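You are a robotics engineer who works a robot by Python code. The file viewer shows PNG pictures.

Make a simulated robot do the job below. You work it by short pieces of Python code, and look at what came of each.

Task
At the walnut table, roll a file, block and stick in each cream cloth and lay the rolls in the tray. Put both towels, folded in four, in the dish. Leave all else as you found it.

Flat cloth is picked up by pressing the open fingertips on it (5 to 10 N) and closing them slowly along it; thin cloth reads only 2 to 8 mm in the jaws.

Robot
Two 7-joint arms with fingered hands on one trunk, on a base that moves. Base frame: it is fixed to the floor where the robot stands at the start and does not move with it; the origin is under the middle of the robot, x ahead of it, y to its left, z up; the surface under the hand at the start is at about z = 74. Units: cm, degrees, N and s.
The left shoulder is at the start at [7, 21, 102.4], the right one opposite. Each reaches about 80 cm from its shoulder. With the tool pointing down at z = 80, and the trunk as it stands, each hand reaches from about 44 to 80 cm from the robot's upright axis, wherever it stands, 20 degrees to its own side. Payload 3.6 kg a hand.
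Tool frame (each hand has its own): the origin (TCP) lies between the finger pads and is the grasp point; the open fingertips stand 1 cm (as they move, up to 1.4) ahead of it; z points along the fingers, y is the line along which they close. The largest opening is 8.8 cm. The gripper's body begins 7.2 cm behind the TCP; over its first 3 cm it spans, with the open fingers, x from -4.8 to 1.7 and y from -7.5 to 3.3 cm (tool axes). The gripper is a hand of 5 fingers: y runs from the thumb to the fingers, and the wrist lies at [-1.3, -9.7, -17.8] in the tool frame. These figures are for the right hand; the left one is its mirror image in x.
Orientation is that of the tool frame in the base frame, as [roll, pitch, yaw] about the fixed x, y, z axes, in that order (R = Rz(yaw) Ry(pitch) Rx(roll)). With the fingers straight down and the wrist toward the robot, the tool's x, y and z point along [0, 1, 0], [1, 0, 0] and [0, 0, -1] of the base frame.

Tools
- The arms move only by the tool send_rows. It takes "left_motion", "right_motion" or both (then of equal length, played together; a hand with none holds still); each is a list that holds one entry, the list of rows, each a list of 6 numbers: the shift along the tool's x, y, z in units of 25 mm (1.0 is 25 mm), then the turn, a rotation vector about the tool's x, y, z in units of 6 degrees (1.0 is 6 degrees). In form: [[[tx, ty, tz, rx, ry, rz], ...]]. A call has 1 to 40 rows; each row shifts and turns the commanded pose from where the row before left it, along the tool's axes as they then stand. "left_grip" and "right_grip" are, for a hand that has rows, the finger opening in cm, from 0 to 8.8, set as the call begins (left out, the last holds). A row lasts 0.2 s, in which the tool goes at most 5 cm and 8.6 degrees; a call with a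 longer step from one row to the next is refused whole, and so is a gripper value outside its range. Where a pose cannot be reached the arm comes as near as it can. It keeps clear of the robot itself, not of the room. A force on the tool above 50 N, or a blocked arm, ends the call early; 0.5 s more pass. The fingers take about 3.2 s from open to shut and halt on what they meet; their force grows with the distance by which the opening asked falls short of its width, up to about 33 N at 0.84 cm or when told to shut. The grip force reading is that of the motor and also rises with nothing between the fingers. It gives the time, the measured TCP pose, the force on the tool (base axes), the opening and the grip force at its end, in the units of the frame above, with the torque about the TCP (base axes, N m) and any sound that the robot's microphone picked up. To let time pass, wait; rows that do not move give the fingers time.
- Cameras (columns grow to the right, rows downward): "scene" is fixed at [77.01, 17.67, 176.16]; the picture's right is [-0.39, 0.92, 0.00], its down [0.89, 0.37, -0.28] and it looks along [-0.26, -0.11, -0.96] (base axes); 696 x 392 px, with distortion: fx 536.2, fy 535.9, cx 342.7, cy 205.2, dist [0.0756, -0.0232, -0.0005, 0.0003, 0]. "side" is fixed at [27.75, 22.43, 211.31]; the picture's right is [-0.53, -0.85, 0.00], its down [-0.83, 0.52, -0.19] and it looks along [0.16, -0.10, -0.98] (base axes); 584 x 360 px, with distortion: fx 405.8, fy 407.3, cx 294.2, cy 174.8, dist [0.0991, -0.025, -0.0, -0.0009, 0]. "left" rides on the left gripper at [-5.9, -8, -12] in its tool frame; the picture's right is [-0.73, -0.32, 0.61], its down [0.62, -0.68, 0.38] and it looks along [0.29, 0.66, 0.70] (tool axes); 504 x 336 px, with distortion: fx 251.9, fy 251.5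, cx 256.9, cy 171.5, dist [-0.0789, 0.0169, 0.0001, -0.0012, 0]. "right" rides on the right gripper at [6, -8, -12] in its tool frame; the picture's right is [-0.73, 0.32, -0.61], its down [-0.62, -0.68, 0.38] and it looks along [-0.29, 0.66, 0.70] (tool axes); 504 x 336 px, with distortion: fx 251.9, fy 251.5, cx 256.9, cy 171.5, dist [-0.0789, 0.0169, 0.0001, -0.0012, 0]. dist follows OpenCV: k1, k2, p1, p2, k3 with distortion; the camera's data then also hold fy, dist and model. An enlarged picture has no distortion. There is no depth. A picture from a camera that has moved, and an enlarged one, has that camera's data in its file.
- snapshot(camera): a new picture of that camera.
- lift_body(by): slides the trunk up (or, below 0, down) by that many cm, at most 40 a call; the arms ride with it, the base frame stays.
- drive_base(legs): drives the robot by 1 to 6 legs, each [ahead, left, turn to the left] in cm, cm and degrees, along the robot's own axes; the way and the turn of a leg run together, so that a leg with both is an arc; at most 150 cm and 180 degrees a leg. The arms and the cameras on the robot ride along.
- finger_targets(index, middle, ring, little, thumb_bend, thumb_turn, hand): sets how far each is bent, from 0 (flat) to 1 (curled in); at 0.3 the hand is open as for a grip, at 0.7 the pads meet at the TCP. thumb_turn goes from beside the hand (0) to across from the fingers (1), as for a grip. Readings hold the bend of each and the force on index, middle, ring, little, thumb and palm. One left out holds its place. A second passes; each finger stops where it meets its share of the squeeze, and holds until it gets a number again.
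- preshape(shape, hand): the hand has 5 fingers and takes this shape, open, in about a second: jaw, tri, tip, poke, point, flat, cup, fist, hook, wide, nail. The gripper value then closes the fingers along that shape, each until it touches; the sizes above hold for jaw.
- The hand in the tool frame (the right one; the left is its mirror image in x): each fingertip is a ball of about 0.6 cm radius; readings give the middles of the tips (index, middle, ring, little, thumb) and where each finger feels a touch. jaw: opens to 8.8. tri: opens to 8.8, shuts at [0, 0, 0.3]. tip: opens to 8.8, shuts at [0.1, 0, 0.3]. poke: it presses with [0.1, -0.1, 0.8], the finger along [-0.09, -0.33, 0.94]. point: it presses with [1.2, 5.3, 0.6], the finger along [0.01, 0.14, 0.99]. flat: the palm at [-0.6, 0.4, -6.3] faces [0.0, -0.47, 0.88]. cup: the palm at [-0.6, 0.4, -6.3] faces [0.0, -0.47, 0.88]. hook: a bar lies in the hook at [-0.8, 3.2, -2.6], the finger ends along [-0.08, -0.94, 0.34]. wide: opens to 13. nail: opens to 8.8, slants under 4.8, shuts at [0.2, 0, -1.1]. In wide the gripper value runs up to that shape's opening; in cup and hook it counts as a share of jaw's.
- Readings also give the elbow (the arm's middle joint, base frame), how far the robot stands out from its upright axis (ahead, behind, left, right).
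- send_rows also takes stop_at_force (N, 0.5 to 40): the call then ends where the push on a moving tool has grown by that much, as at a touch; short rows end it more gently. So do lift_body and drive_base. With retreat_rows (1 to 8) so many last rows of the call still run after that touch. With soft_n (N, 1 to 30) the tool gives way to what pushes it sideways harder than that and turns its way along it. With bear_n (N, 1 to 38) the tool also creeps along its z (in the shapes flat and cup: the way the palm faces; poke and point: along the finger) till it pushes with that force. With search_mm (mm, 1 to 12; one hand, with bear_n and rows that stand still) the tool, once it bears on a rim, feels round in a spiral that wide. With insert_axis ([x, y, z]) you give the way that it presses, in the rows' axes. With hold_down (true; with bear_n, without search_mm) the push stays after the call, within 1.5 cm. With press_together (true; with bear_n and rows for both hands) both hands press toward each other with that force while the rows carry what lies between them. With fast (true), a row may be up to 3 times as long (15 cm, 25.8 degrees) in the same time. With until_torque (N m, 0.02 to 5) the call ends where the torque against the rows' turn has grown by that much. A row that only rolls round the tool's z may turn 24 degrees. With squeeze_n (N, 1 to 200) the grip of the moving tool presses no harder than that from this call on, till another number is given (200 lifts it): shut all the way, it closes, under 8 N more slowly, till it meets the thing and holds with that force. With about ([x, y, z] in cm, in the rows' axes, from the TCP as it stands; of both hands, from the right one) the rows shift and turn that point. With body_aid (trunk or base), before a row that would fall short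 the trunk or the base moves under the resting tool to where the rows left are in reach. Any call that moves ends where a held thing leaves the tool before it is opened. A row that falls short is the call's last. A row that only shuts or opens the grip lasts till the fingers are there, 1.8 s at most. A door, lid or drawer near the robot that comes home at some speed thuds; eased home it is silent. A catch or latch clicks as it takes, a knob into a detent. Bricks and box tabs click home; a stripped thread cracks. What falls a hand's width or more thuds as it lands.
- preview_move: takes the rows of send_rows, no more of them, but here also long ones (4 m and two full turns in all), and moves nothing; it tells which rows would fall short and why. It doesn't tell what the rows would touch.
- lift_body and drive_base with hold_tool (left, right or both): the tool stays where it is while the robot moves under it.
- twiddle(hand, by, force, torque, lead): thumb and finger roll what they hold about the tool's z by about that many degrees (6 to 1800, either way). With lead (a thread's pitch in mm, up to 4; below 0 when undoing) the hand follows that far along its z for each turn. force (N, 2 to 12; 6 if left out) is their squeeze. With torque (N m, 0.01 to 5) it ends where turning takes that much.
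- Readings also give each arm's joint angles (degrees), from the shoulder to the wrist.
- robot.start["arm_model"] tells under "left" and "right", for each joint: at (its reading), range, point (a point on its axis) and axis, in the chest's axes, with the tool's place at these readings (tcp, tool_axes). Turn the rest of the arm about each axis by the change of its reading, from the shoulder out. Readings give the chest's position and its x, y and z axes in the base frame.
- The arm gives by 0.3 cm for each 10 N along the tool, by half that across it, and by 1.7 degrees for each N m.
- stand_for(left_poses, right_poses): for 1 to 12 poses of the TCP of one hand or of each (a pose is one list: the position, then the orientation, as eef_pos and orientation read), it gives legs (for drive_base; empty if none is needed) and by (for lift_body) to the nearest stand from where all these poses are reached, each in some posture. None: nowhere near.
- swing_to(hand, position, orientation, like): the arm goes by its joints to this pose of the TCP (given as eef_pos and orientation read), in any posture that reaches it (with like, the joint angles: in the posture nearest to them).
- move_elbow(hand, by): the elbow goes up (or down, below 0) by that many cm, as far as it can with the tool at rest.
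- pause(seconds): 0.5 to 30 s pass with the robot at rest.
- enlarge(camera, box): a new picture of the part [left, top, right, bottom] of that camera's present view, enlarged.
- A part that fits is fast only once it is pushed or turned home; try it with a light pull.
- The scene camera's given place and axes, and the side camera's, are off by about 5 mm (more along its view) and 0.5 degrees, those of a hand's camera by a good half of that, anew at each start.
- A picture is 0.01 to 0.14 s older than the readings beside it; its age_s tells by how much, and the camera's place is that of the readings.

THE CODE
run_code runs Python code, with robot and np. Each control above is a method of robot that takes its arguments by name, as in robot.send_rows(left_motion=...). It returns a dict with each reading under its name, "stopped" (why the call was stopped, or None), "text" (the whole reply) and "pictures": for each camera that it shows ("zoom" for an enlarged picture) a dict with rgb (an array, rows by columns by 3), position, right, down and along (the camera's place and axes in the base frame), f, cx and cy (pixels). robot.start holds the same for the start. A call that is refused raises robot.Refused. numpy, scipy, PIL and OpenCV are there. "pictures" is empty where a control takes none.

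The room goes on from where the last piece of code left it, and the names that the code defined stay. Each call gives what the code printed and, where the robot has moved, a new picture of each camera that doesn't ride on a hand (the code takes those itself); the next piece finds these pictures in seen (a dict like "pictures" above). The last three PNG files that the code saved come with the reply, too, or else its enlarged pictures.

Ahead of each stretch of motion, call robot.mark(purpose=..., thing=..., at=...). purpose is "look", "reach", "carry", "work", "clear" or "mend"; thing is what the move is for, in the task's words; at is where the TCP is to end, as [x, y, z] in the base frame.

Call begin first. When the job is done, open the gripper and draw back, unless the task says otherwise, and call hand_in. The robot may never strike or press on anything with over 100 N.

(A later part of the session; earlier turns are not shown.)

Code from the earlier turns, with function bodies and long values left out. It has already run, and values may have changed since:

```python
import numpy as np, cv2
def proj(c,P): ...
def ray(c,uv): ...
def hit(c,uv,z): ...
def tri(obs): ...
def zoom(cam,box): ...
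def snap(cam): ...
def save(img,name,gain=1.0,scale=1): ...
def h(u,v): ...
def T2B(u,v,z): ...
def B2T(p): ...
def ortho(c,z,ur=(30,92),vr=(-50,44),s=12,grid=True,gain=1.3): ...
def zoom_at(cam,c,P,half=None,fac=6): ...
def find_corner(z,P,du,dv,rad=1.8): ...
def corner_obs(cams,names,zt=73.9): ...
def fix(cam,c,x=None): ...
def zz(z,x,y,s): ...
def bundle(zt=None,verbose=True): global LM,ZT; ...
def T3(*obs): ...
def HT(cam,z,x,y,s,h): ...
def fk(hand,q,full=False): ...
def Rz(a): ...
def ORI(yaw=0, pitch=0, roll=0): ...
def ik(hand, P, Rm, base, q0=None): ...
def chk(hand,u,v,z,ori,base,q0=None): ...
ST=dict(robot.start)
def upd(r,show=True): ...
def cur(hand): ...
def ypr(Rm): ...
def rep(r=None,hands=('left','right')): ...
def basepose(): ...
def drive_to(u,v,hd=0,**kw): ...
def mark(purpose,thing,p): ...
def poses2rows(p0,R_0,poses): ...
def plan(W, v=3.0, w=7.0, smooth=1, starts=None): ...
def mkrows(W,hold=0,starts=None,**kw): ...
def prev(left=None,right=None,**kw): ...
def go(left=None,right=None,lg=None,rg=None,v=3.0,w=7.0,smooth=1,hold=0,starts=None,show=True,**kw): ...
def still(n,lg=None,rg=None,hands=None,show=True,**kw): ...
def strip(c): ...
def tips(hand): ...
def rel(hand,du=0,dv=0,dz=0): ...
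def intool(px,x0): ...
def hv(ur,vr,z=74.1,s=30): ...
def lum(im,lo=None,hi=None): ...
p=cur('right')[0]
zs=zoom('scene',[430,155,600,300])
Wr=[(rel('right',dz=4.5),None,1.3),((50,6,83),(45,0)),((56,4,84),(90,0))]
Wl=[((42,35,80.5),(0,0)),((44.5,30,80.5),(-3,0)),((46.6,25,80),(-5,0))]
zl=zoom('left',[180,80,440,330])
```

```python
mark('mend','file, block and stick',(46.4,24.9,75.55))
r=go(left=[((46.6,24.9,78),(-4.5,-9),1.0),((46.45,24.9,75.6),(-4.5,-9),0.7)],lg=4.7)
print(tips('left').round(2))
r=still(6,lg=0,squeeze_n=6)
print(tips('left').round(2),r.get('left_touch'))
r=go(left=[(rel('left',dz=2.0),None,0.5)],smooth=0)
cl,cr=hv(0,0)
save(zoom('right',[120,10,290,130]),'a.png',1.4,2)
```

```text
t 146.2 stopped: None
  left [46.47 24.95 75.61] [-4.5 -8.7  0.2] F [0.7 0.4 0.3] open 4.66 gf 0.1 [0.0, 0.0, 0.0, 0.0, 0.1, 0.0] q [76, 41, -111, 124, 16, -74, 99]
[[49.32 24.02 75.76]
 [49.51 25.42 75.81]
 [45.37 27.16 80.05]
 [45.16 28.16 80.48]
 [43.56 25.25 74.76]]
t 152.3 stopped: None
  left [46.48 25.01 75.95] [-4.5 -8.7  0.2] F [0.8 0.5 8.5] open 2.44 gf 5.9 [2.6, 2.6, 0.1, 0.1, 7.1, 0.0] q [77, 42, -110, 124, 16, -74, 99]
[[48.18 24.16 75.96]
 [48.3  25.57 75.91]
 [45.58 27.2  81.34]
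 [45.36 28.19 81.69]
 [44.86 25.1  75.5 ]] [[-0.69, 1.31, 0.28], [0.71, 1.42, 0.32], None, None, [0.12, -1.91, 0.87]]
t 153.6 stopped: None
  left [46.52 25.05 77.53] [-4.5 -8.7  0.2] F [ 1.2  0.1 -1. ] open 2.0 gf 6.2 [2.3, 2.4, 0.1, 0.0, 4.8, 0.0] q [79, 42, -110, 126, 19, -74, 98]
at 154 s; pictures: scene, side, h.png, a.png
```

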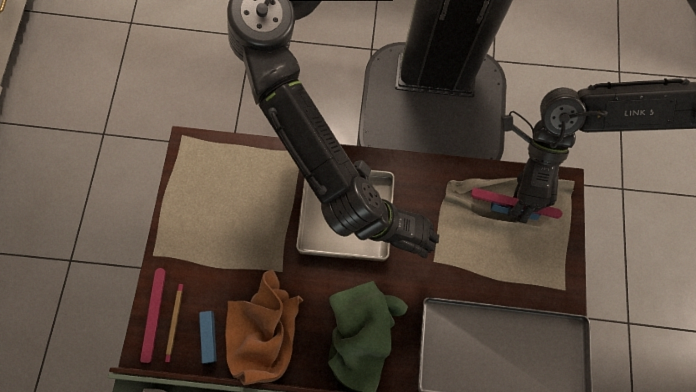

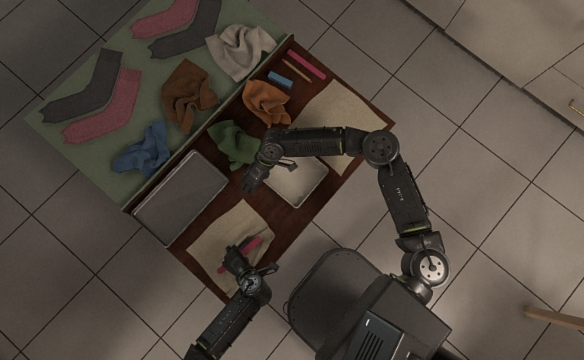

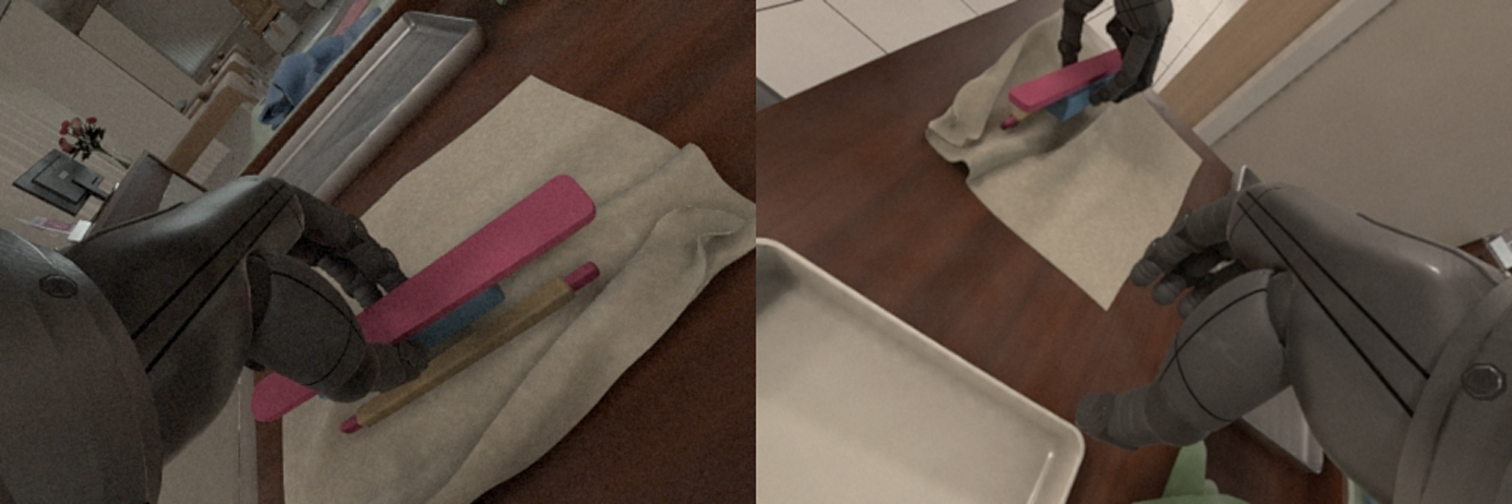

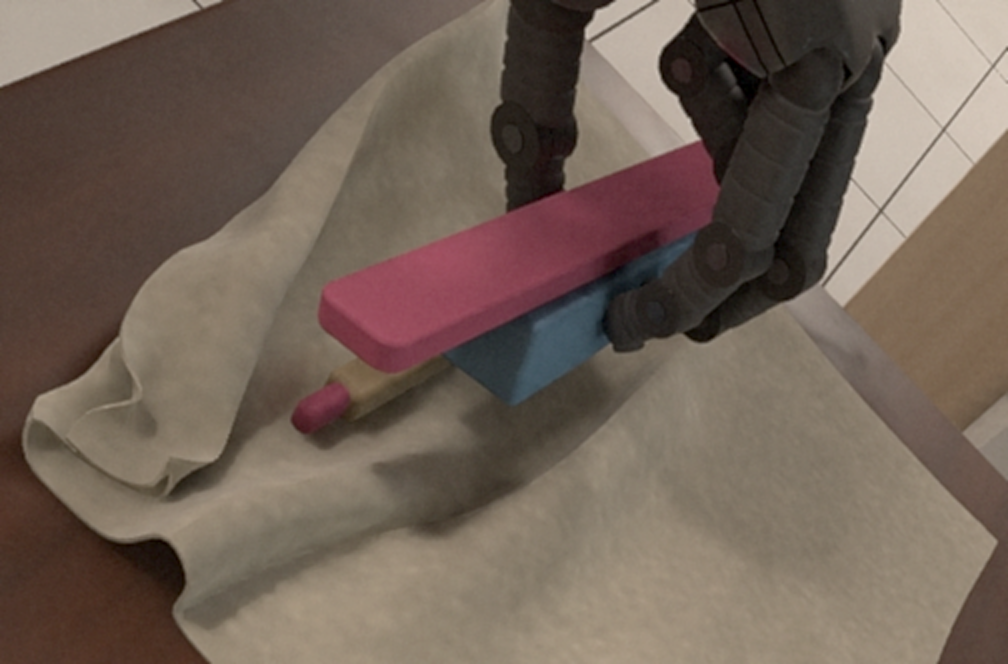

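```python
r=upd(robot.preshape(shape='nail',hand='right'),False)
mark('mend','file and block',(71.5,26,76))
Wl=[((48,26,80.5),(-4,-8.7),1.5),((60,28,81),(-2,-8.7),2.2),((71.3,27,80),(0,-8.7),2.2),((71.3,27,76.8),(0,-8.7),1.0)]
Wr=[((54,4,83.5),(80,0)),((46,8,82),(35,0)),((44.5,19,80),(0,0)),((45.0,24.2,77.5),(-4.3,0))]
p=prev(left=Wl,right=Wr,w=8)
if p['text'].startswith('every'):
    r=go(left=Wl,right=Wr,w=8,rg=2.2)
cl,cr=hv(0,0)
save(ortho(fix('right',cr),74.6,ur=(38,56),vr=(14,36),s=30),'b.png')
```

```text
19 rows; every row is in reach
left fingertips at the last pose, as now bent (base frame): [[62.3, 46.0, 76.8], [62.0, 47.3, 76.8], [59.0, 47.9, 82.3], [58.4, 48.8, 82.6], [59.2, 45.8, 76.4]]
right fingertips at the last pose, as now bent (base frame): [[41.0, 37.0, 77.2], [36.1, 35.1, 81.0], [36.1, 33.8, 81.7], [36.0, 32.8, 82.3], [31.3, 34.8, 77.3]]
t 159.6 stopped: None
  left [71.27 27.04 76.87] [-0.1 -8.9 -0.2] F [ 1.2 -0.1 -0.5] open 2.0 gf 6.0 [2.3, 2.5, 0.0, 0.1, 4.8, 0.0] q [81, 20, -106, 60, 46, -41, 70]
  right [44.87 24.22 77.41] [-3.9  0.3  0.3] F [-0.  -0.1  0.3] open 2.29 gf 0.0 [0.1, 0.0, 0.0, 0.0, 0.0, 0.0] q [92, -2, -117, 100, 51, -78, 118]
at 160 s; pictures: scene, side, h.png, b.png
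```

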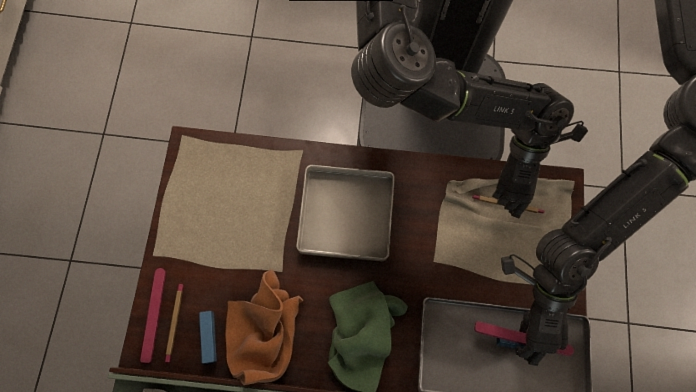

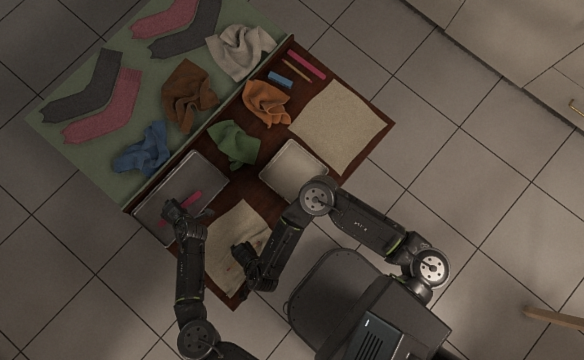

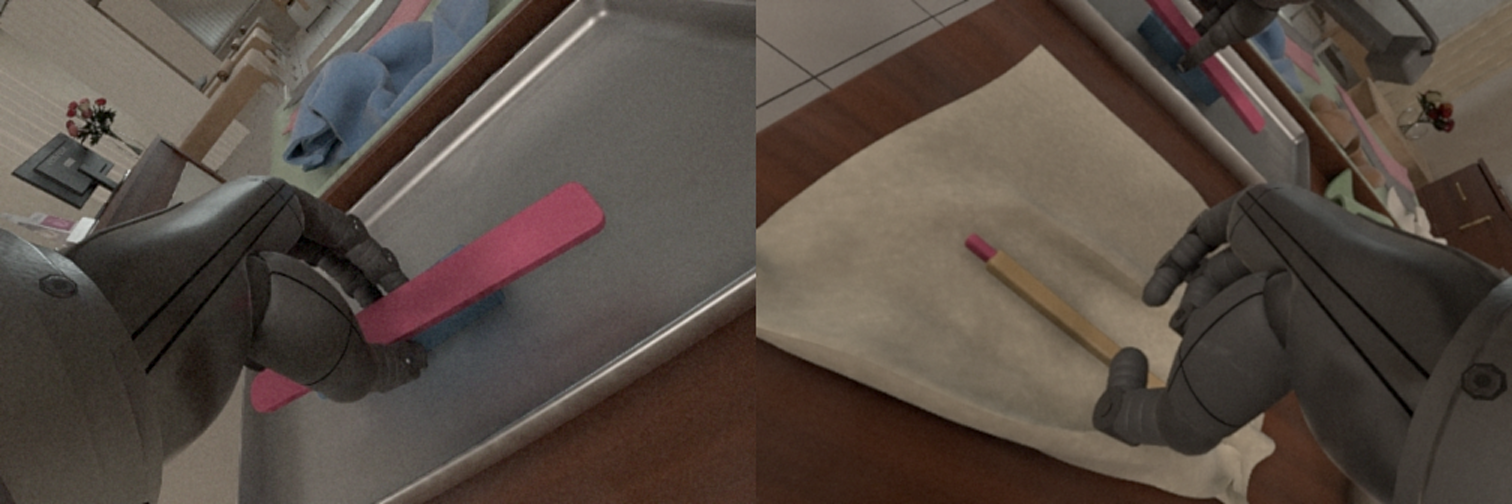

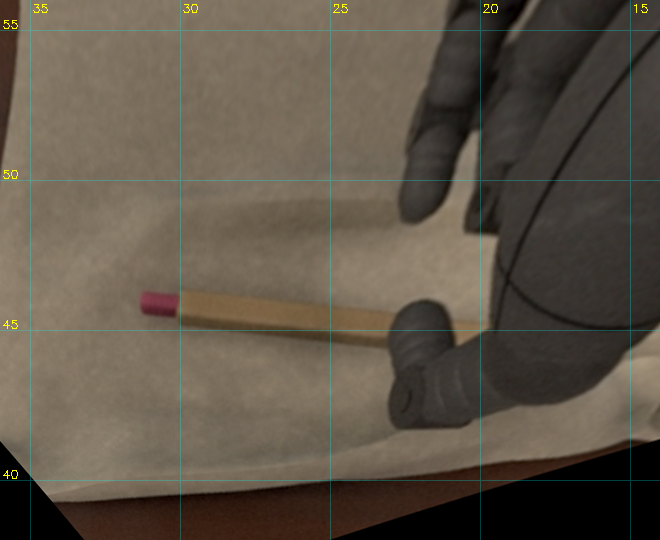

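```python
r=go(left=[((71.3,27,75.3),(0,-8.7))],v=0.3,smooth=0,stop_at_force=3)
zblk=cur('left')[0].copy()
mark('mend','stick',(45.2,24.3,73.7))
r=go(left=[(rel('left',dz=0.05),None)],right=[((45.2,24.3,75.5),(-5,0),0.45)],lg=4.0,rg=1.8,smooth=0,show=False)
r=go(left=[(rel('left',dz=4),None)],right=[((45.2,24.3,73.72),(-5,0),0.4)])
r=still(4,rg=0,squeeze_n=5)
print(r.get('right_touch'),ST['right_fingertips'])
r=go(right=[(rel('right',dz=2.5),None,0.6)],smooth=0)
cl,cr=hv(0,0)
```

```text
t 161.0 stopped: stopped in row 4 (left hand): the force on the tool changed by as much as was asked; the commanded pose now lies on the row's line, as far along as the tool got
  left [71.32 27.07 76.41] [-0.  -8.9 -0.2] F [1.3 0.2 0.4] open 1.92 gf 5.8 [2.7, 2.3, 0.1, 0.0, 5.1, 0.0] q [80, 20, -106, 60, 45, -41, 70]
t 164.9 stopped: None
  left [71.27 27.02 80.51] [-0.  -8.9 -0.1] F [ 1.3 -0.2 -0.7] open 3.96 gf 0.1 [0.1, 0.0, 0.0, 0.0, 0.0, 0.0] q [84, 22, -104, 65, 48, -46, 67]
  right [45.16 24.36 73.71] [-5.2  0.1 -0.1] F [-0.2 -0.3  0.5] open 1.78 gf 0.1 [0.0, 0.0, 0.1, 0.0, 0.0, 0.0] q [85, -2, -117, 96, 45, -79, 118]
t 166.5 stopped: None
  right [45.15 24.35 73.7 ] [-5.2  0.1 -0.1] F [-0.2  0.1  0.5] open 0.41 gf 5.2 [5.0, 0.0, 0.0, 0.0, 5.0, 0.0] q [85, -2, -117, 96, 45, -79, 118]
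[[0.24, 0.18, -0.93], None, None, None, [0.21, -0.74, -1.02]] [[0.29, 0.61, -0.99], [-0.67, -0.3, -4.56], [-2.11, -0.58, -5.06], [-3.01, -0.73, -5.62], [0.23, -1.14, -1.17]]
t 168.0 stopped: None
  right [45.16 24.35 76.2 ] [-5.3  0.1 -0.2] F [ 0.8  0.3 -0.6] open 0.41 gf 5.0 [5.1, 0.1, 0.0, 0.0, 5.1, 0.0] q [90, -2, -116, 99, 49, -79, 119]
at 168 s; pictures: scene, side, h.png
```

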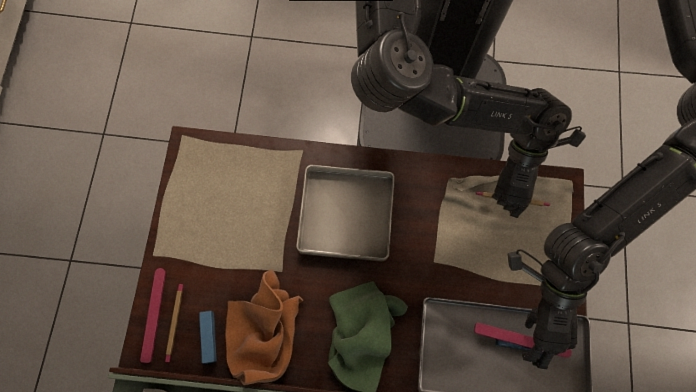

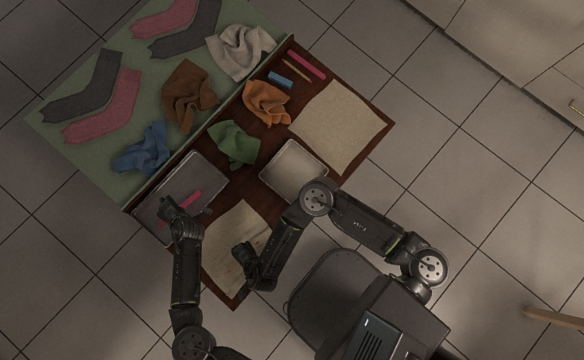

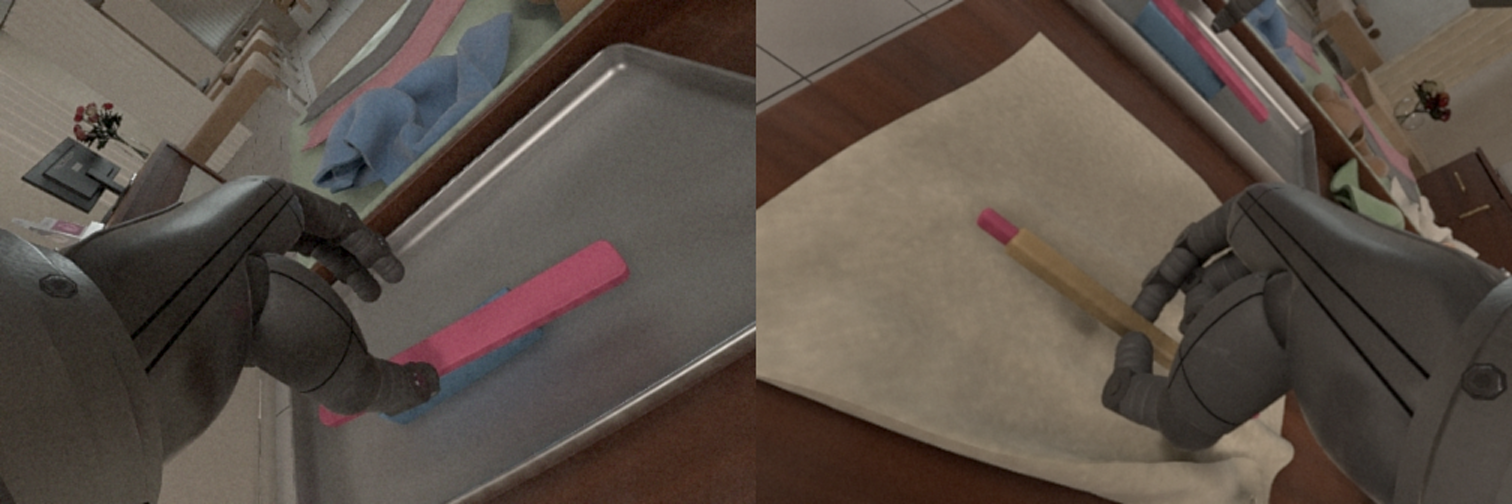

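```python
mark('mend','stick',(49,7.2,73.6))
Wl=[((68,31,82),(-20,-5)),((60,34,80),(-80,0)),((59.3,33.2,79),(-93,0))]
Wr=[((46,17,78.5),(20,0)),((49,7.2,77.5),(85,0)),((49,7.2,74.3),(90,0),1.0)]
p=prev(left=Wl,right=Wr,w=7)
r=go(left=Wl,right=Wr,w=7,lg=2.4)
r=go(right=[((49,7.2,73.5),(90,0))],v=0.3,smooth=0,stop_at_force=3)
r=still(3,rg=2.2,show=False)
mark('mend','cream cloth',(57.3,13.4,75))
r=go(right=[(rel('right',dz=4.5),None,1.2)],show=False)
r=upd(robot.preshape(shape='tri',hand='right'),False)
r=go(right=[((57.3,13.4,78.5),(86,0),0.8)],rg=2.4)
cl,cr=hv(0,0)
save(np.hstack([ortho(fix('left',cl),74.1,ur=(48,66),vr=(24,40),s=30),ortho(fix('right',cr),74.1,ur=(48,66),vr=(8,24),s=30)]),'a.png')
```

```text
19 rows; every row is in reach
left fingertips at the last pose, as now bent (base frame): [[47.2, 46.0, 78.7], [48.8, 46.3, 78.6], [49.3, 49.8, 83.6], [50.3, 50.1, 84.1], [46.8, 51.2, 78.7]]
right fingertips at the last pose, as now bent (base frame): [[44.5, 21.3, 75.3], [45.7, 20.8, 79.1], [47.1, 21.0, 79.7], [48.1, 21.2, 80.1], [45.1, 19.7, 75.5]]
t 172.7 stopped: None
  left [59.28 33.15 78.96] [-92.8  -0.1   0.1] F [ 0.7 -0.3  0. ] open 2.18 gf 0.1 [0.0, 0.1, 0.1, 0.0, 0.1, 0.0] q [76, 35, -86, 57, 120, -70, -80]
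  right [49.01  7.13 74.28] [89.9 -0.2 -0.2] F [ 0.2 -0.5  0.6] open 0.41 gf 4.9 [5.0, 0.0, 0.0, 0.0, 5.1, 0.1] q [86, 37, -114, 91, 121, -37, -58]
t 173.7 stopped: None
  right [49.03  7.25 73.6 ] [89.9 -0.2  0.2] F [ 0.6 -0.6  0.7] open 0.41 gf 4.7 [5.5, 0.0, 0.0, 0.0, 5.2, 0.0] q [85, 37, -114, 91, 120, -36, -58]
t 181.9 stopped: None
  right [57.24 13.48 78.46] [86.4  0.3 -0. ] F [-0.2 -0.2  0.3] open 2.44 gf 0.1 [0.0, 0.1, 0.0, 0.1, 0.0, 0.0] q [86, 21, -108, 68, 126, -46, -58]
at 182 s; pictures: scene, side, h.png, a.png
```

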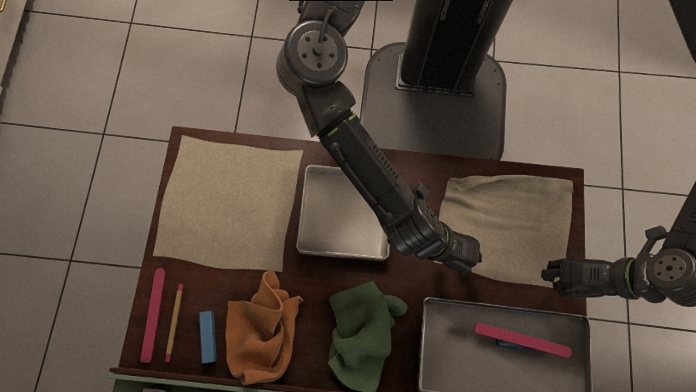

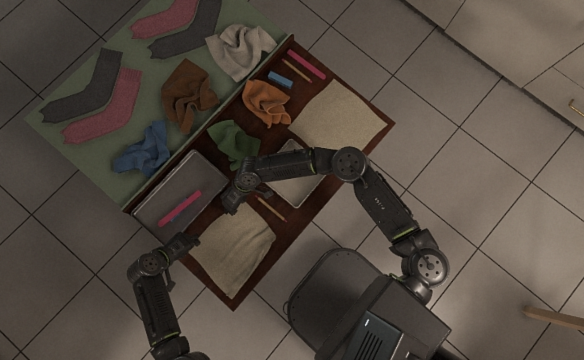

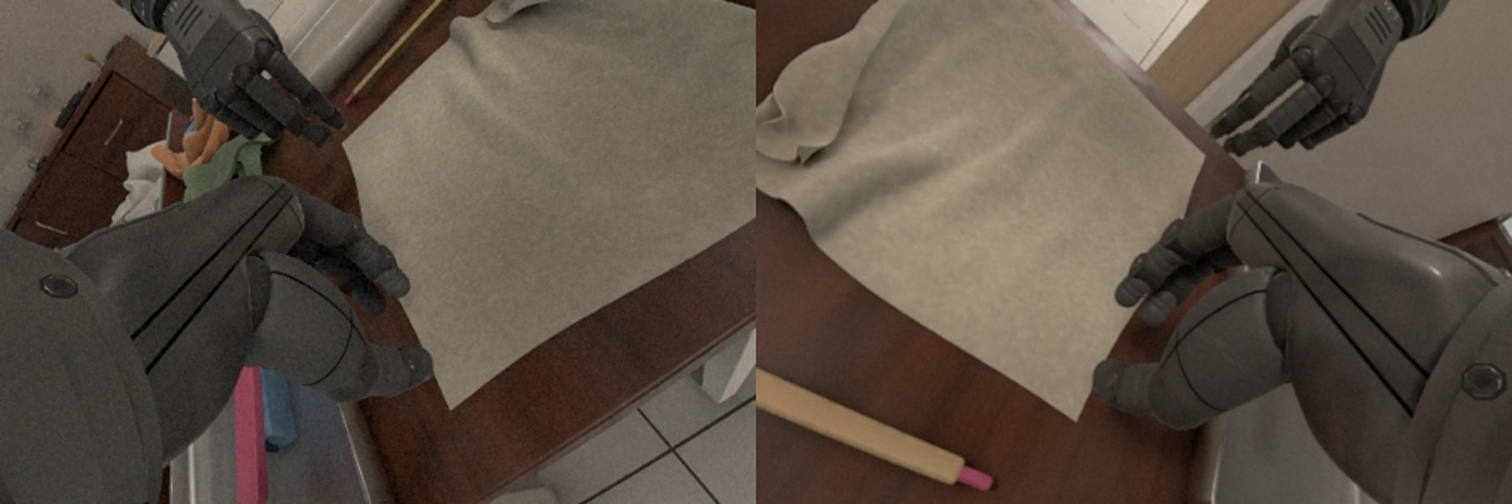

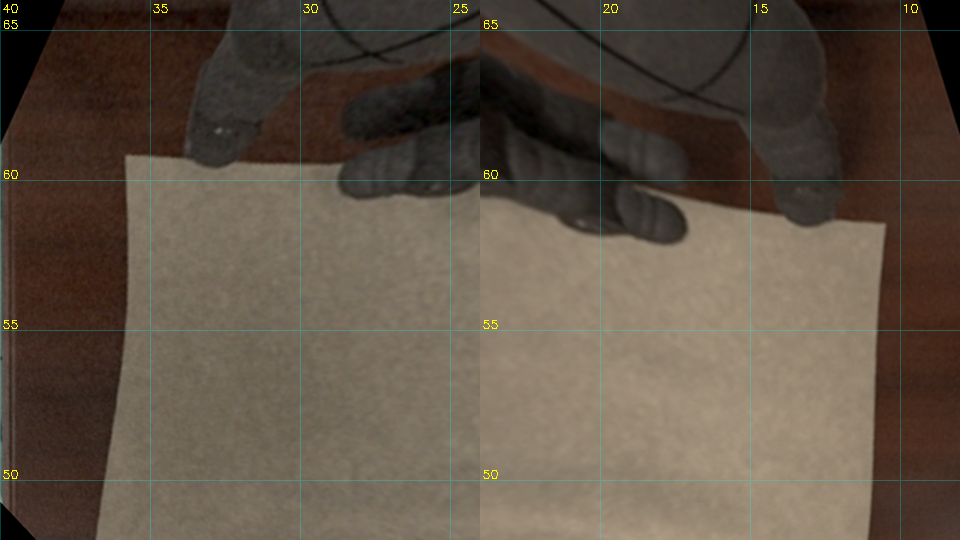

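```python
def vpinch(pl,yl,pr,yr,zt=75.2,inw=1.3,sq=7,bn=6,vin=0.35):
    r=go(left=[((pl[0],pl[1],zt),(yl,0))],right=[((pr[0],pr[1],zt),(yr,0))],v=1.0,show=False)
    r=still(3,hands=['left','right'],bear_n=bn)
    n=int(np.ceil(inw/vin))
    rows=[[0,inw/n/2.5,0,0,0,0]]*n+[[0.]*6]*4
    r=upd(robot.send_rows(left_motion=[rows],right_motion=[rows],left_grip=0,right_grip=0,bear_n=bn,squeeze_n=sq))
    print(ST['left_fingertips'],ST['right_fingertips'])
    return r
r=vpinch((59.45,33.2),-93,(57.5,13.2),85)
r=go(left=[(rel('left',du=-1.5,dz=4),None,1.0)],right=[(rel('right',du=-1.0,dz=4),None,1.0)])
cl,cr=hv(0,0)
save(lum(zoom('scene',[410,155,600,310])['rgb']),'c.png',1.2,1.5)
```

```text
t 184.9 stopped: None
  left [59.39 33.16 74.99] [-92.8   0.   -0.1] F [ 0.4 -0.8  8.1] open 2.29 gf 0.1 [0.1, 0.1, 0.0, 0.0, 0.1, 0.0] q [72, 31, -86, 50, 119, -69, -85]
  right [57.56 13.21 75.05] [84.7 -0.1  0.3] F [0.2 0.5 7.7] open 2.48 gf 0.0 [0.1, 0.0, 0.0, 0.0, 0.1, 0.1] q [81, 20, -106, 63, 125, -44, -60]
t 187.2 stopped: None
  left [59.37 31.8  75.09] [-92.8  -0.2  -0.1] F [ 1.2 -1.4  5.5] open 0.0 gf 6.8 [0.0, 0.5, 0.1, 0.1, 0.0, 0.0] q [72, 30, -85, 52, 118, -68, -83]
  right [57.68 14.46 75.15] [84.7 -0.   0.3] F [-0.1  1.2  5.1] open 0.0 gf 7.2 [0.0, 0.1, 0.0, 0.0, 0.0, 0.0] q [81, 18, -106, 62, 124, -44, -59]
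[[-0.65, 0.11, 0.31], [0.55, 0.14, 0.44], [2.05, -0.67, -5.12], [3.01, -0.7, -5.53], [0.0, -0.87, 0.41]] [[0.95, -0.17, 0.39], [-0.72, 0.12, 0.41], [-2.09, -0.58, -5.17], [-3.13, -0.52, -5.69], [-0.01, -0.94, 0.4]]
t 189.1 stopped: None
  left [57.88 31.91 78.76] [-92.8  -0.1   0.1] F [ 0.1 -0.8 -1. ] open 0.0 gf 7.1 [0.0, 0.1, 0.1, 0.0, 0.0, 0.0] q [74, 36, -85, 64, 117, -68, -76]
  right [56.71 14.46 78.8 ] [84.7  0.1  0.1] F [0.4 1.2 0.1] open 0.0 gf 7.4 [0.0, 0.0, 0.0, 0.0, 0.0, 0.1] q [86, 21, -106, 70, 122, -44, -52]
at 189 s; pictures: scene, side, h.png, c.png
```

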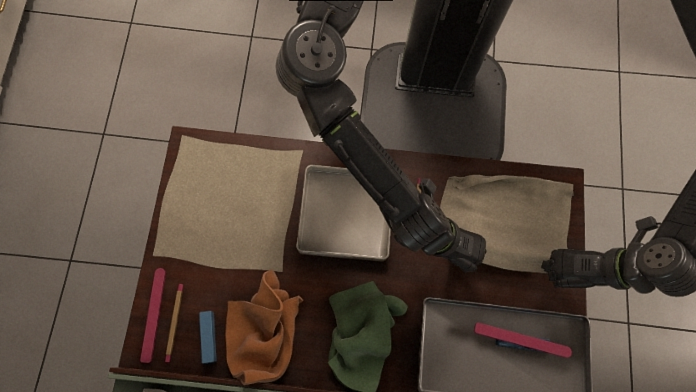

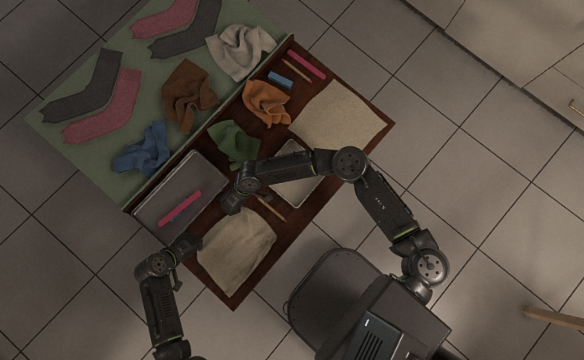

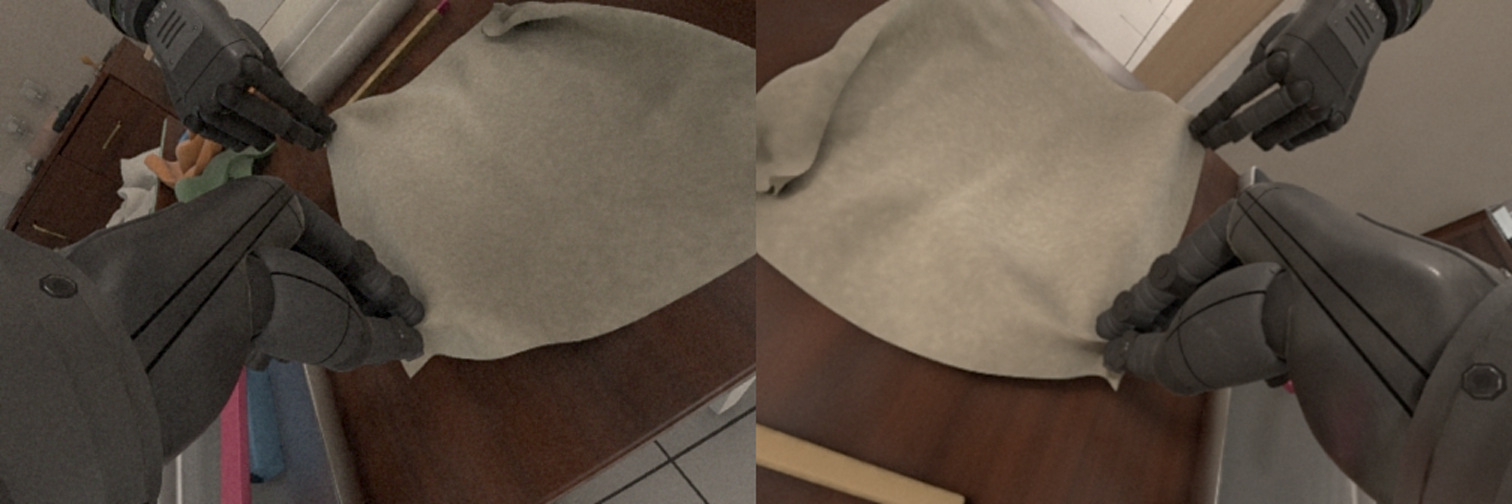

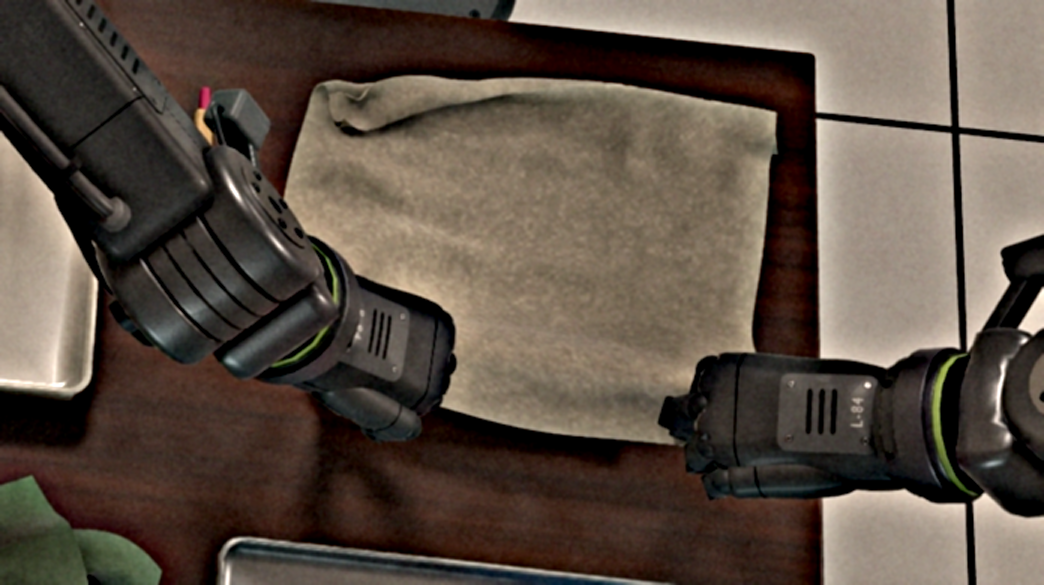

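```python
def VO(tilt,dy=0):
    # both hands pinching across v; tilt>0: tops lean toward the robot
    return (-90+dy,0,-tilt),(90+dy,0,tilt)
def both(pts,vc,sep,**kw):
    # pts: (u,z,tilt[,speed[,vc[,sep]]])
    Wl=[];Wr=[]
    for p_ in pts:
        a,b=VO(p_[2]);sp=(p_[3],) if len(p_)>3 and p_[3] else ()
        c_=p_[4] if len(p_)>4 and p_[4] is not None else vc;s_=p_[5] if len(p_)>5 else sep
        Wl.append(((p_[0],c_+s_/2,p_[1]),a,*sp));Wr.append(((p_[0],c_-s_/2,p_[1]),b,*sp))
    return dict(left=Wl,right=Wr)
sep=np.linalg.norm(cur('left')[0]-cur('right')[0]);print(sep)
W=both([(52,88,20),(46,97,40),(44,102,45)],24.5,sep)
p=prev(**W)
W2=both([(52,88,20),(46,97,40),(44,102,45),(39,102,45),(39,97,45),(50,85,20),(62,76,0)],24.5,sep)
p=prev(**W2,v=4)
```

```text
17.486875078183644
12 rows; every row is in reach
left fingertips at the last pose, as now bent (base frame): [[32.4, 44.3, 101.3], [33.4, 44.6, 102.0], [30.3, 44.1, 107.3], [30.6, 44.4, 108.3], [32.7, 45.4, 101.7]]
right fingertips at the last pose, as now bent (base frame): [[37.3, 27.3, 101.2], [38.4, 27.8, 102.2], [35.6, 26.4, 107.5], [35.9, 26.5, 108.4], [38.1, 26.8, 101.8]]
20 rows; left hand would fall short: row 10 (row 10: joint 4 at its end (1 is at the shoulder); short by 1.8 cm and 0.0 degrees; another posture of the arm reaches the last pose; with body_aid the robot looks for a place from which the rows are in reach)
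left fingertips at the last pose, as now bent (base frame): [[49.4, 49.2, 75.7], [50.6, 49.6, 75.5], [52.0, 50.4, 81.5], [52.9, 50.8, 81.9], [49.8, 50.3, 75.6]]
right fingertips at the last pose, as now bent (base frame): [[54.1, 32.3, 75.8], [55.5, 32.9, 75.6], [57.2, 32.9, 81.5], [58.1, 33.2, 81.9], [55.2, 31.9, 75.7]]
at 189 s; pictures: scene, side
```

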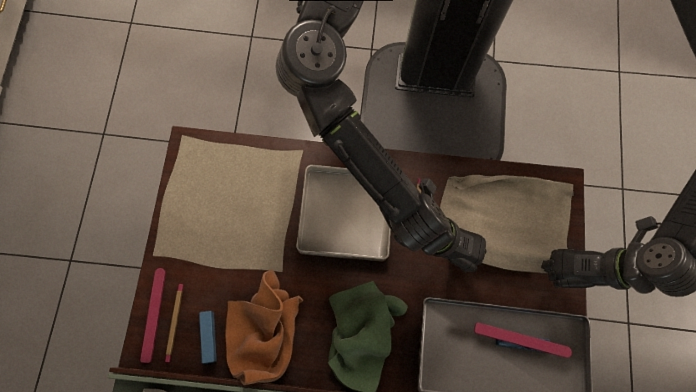

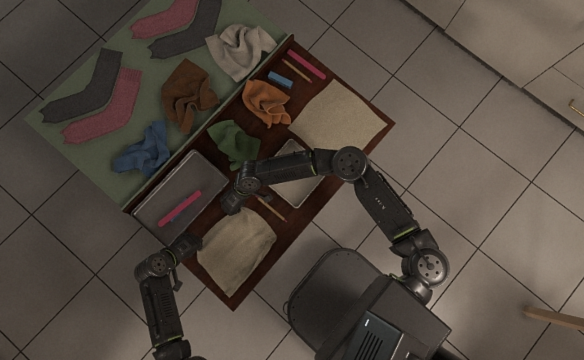

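```python
mark('mend','cream cloth',(43,33,102))
W=both([(52,88,15),(46,97,28),(43,102,30)],24.8,17.45)
r=go(**W,v=2.5)
cl,cr=hv(0,0)
save(lum(zoom('scene',[410,100,640,300])['rgb']),'c.png',1.2,1.5)
```

```text
t 192.5 stopped: None
  left [ 42.93  33.62 102.  ] [-90.    0.  -29.9] F [ 1.4 -0.1 -0.7] open 0.0 gf 7.0 [0.0, 0.0, 0.1, 0.0, 0.0, 0.0] q [94, 76, -74, 131, 103, -58, -43]
  right [ 43.    16.09 102.  ] [89.9 -0.2 30. ] F [ 0.8  2.1 -0.3] open 0.0 gf 6.7 [0.0, 0.1, 0.0, 0.0, 0.0, 0.1] q [134, 34, -117, 127, 86, -31, 2]
at 193 s; pictures: scene, side, h.png, c.png
```

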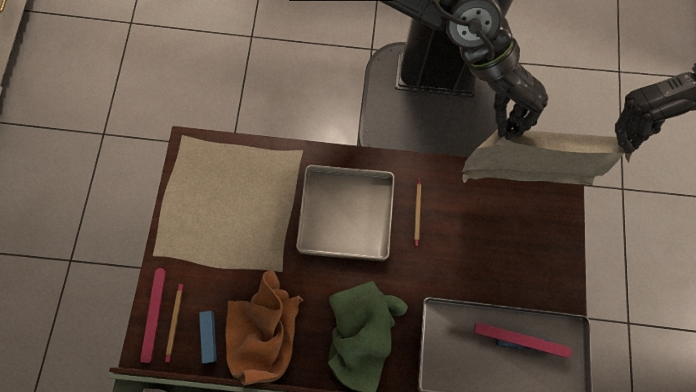

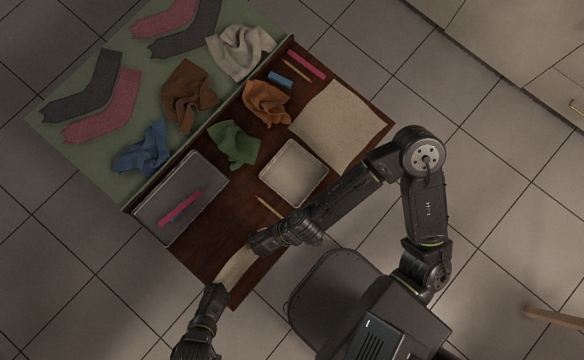

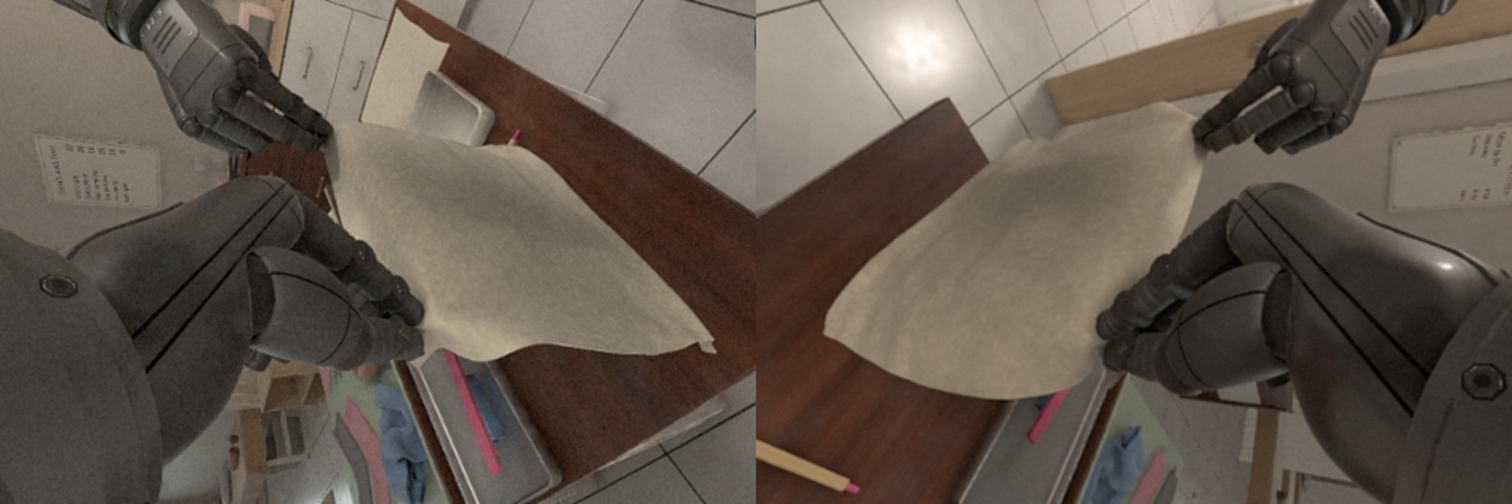

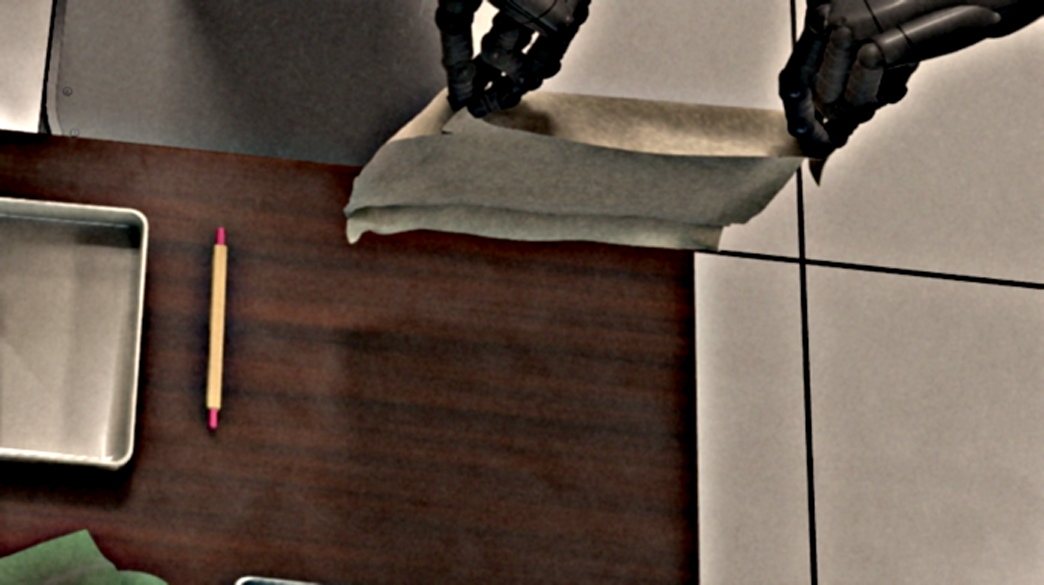

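```python
zs=zoom('scene',[450,115,640,200]);save(lum(zs['rgb']),'a.png',1.3,1.9)
zl=zoom('left',[420,190,504,260]);zr=zoom('right',[20,180,110,250])
save(np.hstack([lum(zl['rgb']),lum(zr['rgb'])]),'b.png',1.3,1.5)
zl2=zoom('left',[310,70,400,140]);zr2=zoom('right',[140,60,230,130])
save(np.hstack([lum(zl2['rgb']),lum(zr2['rgb'])]),'c.png',1.3,1.5)
```

```text
at 195 s; pictures: a.png, b.png, c.png
```

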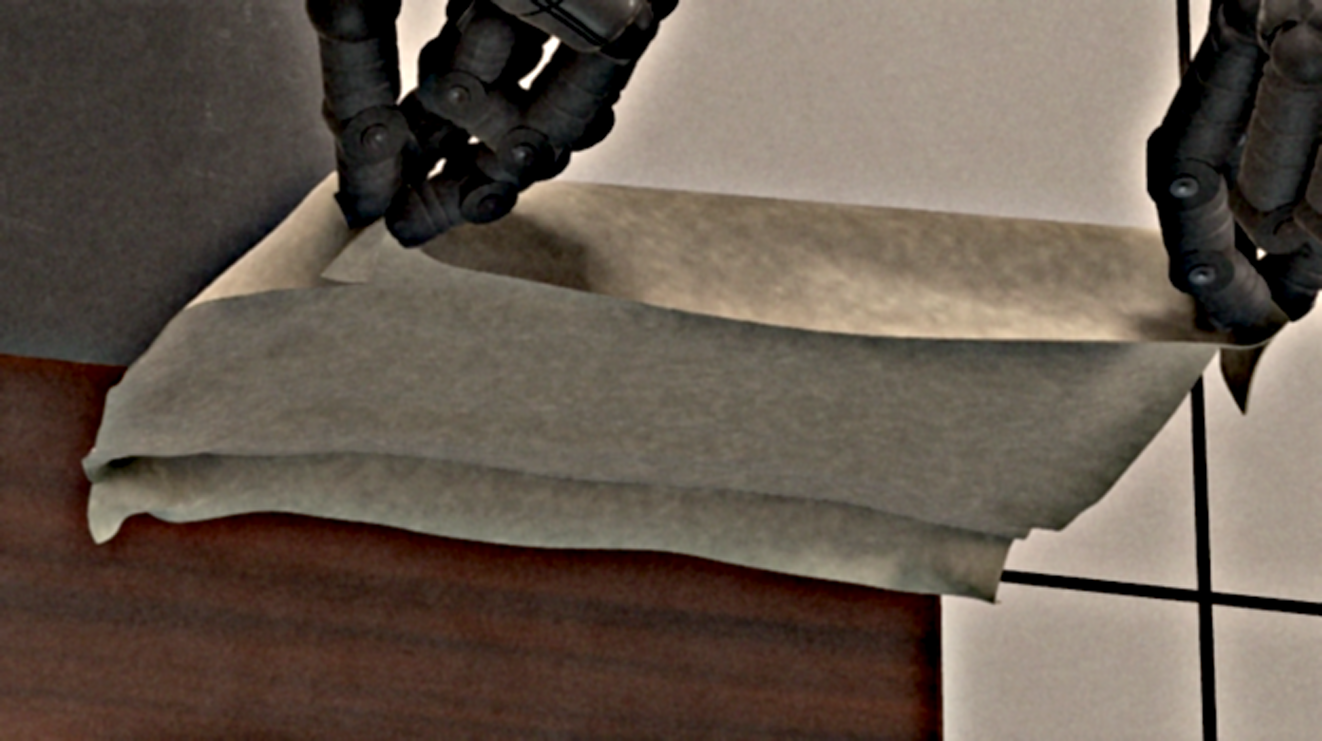

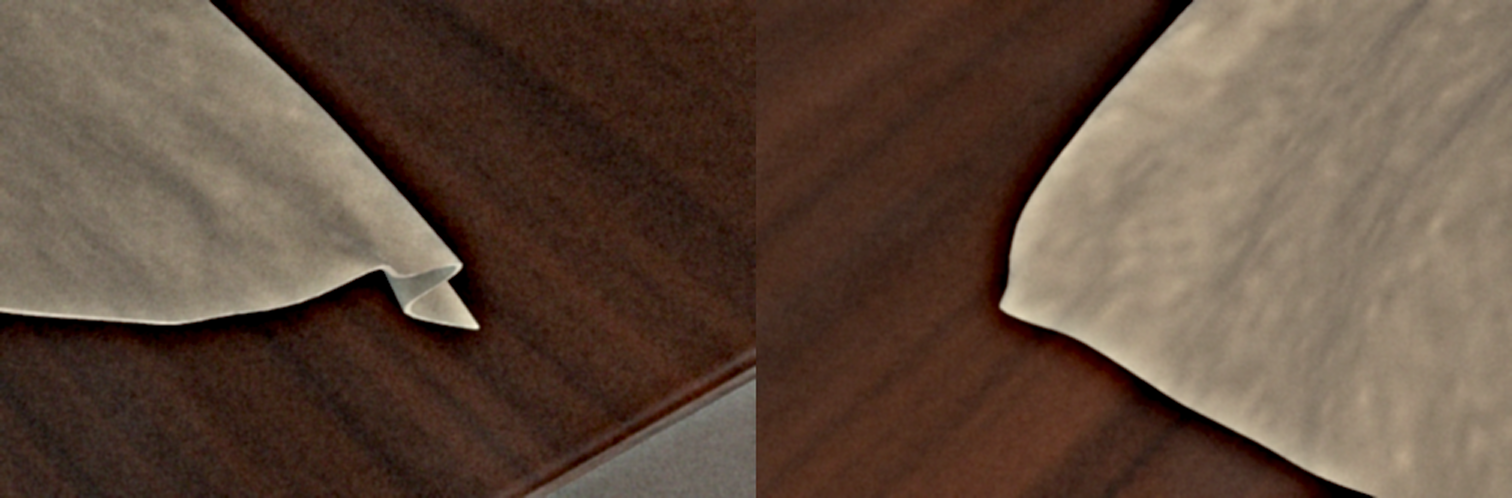

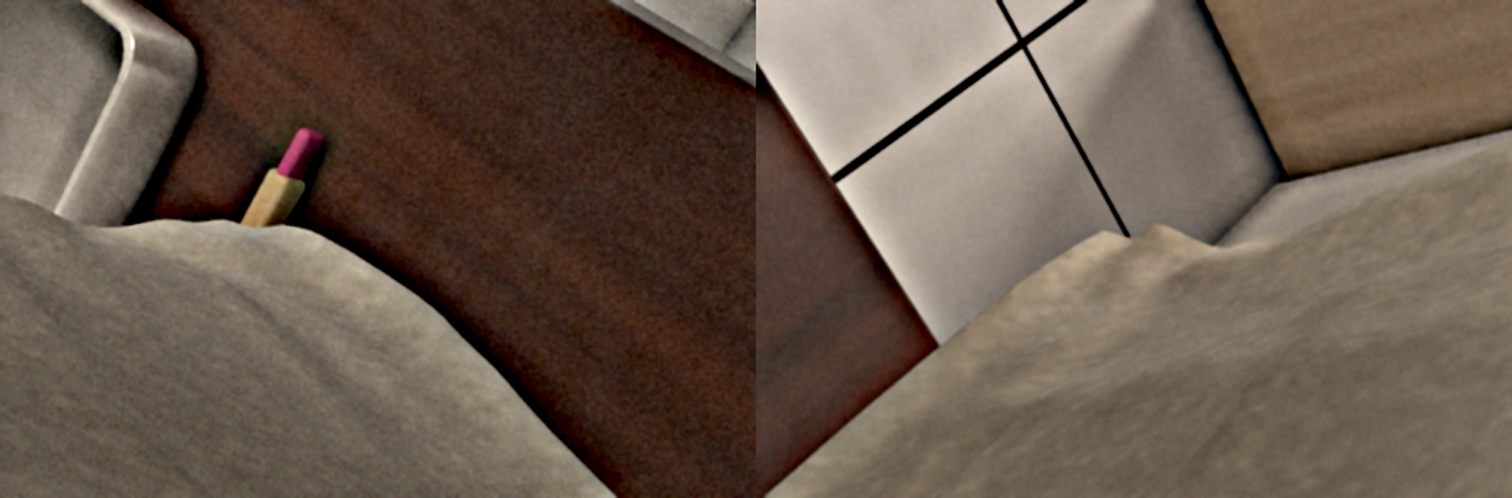

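```python
print(T3(('scene',zs,997,602,1.9),('left',zl,479,328,1.5)))
print(T3(('scene',zs,1010,540,1.9),('left',zl,405,312,1.5)),T3(('scene',zs,1028,530,1.9),('left',zl,460,265,1.5)),T3(('scene',zs,1060,530,1.9),('left',zl,382,268,1.5)))
print(T3(('scene',zs,103,541,1.9),('right',zr,1002-756,307,1.5)))
W=both([(38,102,10),(37,99,10)],24.8,17.45);p=prev(**W,v=1.5)
W=both([(38,102,10),(35,99,5),(34,92,5)],24.8,17.45);p=prev(**W,v=1.5)
```

```text
(array([42.72, 38.11, 80.47]), [5.0, 11.9])
(array([42.07, 37.63, 82.9 ]), [11.5, 28.1]) (array([41.47, 37.82, 82.74]), [2.8, 7.0]) (array([41.79, 37.8 , 84.12]), [2.5, 6.3])
(array([43.25, 14.17, 79.59]), [10.2, 28.8])
8 rows; every row is in reach
left fingertips at the last pose, as now bent (base frame): [[25.4, 42.4, 98.5], [26.7, 42.8, 98.5], [26.9, 43.3, 104.7], [27.8, 43.7, 105.3], [25.8, 43.6, 98.5]]
right fingertips at the last pose, as now bent (base frame): [[30.1, 25.5, 98.7], [31.5, 26.1, 98.7], [32.2, 25.8, 104.8], [33.0, 26.0, 105.4], [31.2, 25.1, 98.7]]
13 rows; every row is in reach
left fingertips at the last pose, as now bent (base frame): [[22.5, 41.6, 91.5], [23.8, 41.9, 91.5], [24.6, 42.6, 97.6], [25.4, 43.0, 98.1], [22.9, 42.7, 91.5]]
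right fingertips at the last pose, as now bent (base frame): [[27.2, 24.6, 91.7], [28.6, 25.2, 91.7], [29.8, 25.0, 97.7], [30.6, 25.3, 98.2], [28.3, 24.3, 91.7]]
at 195 s; pictures: scene, side
```

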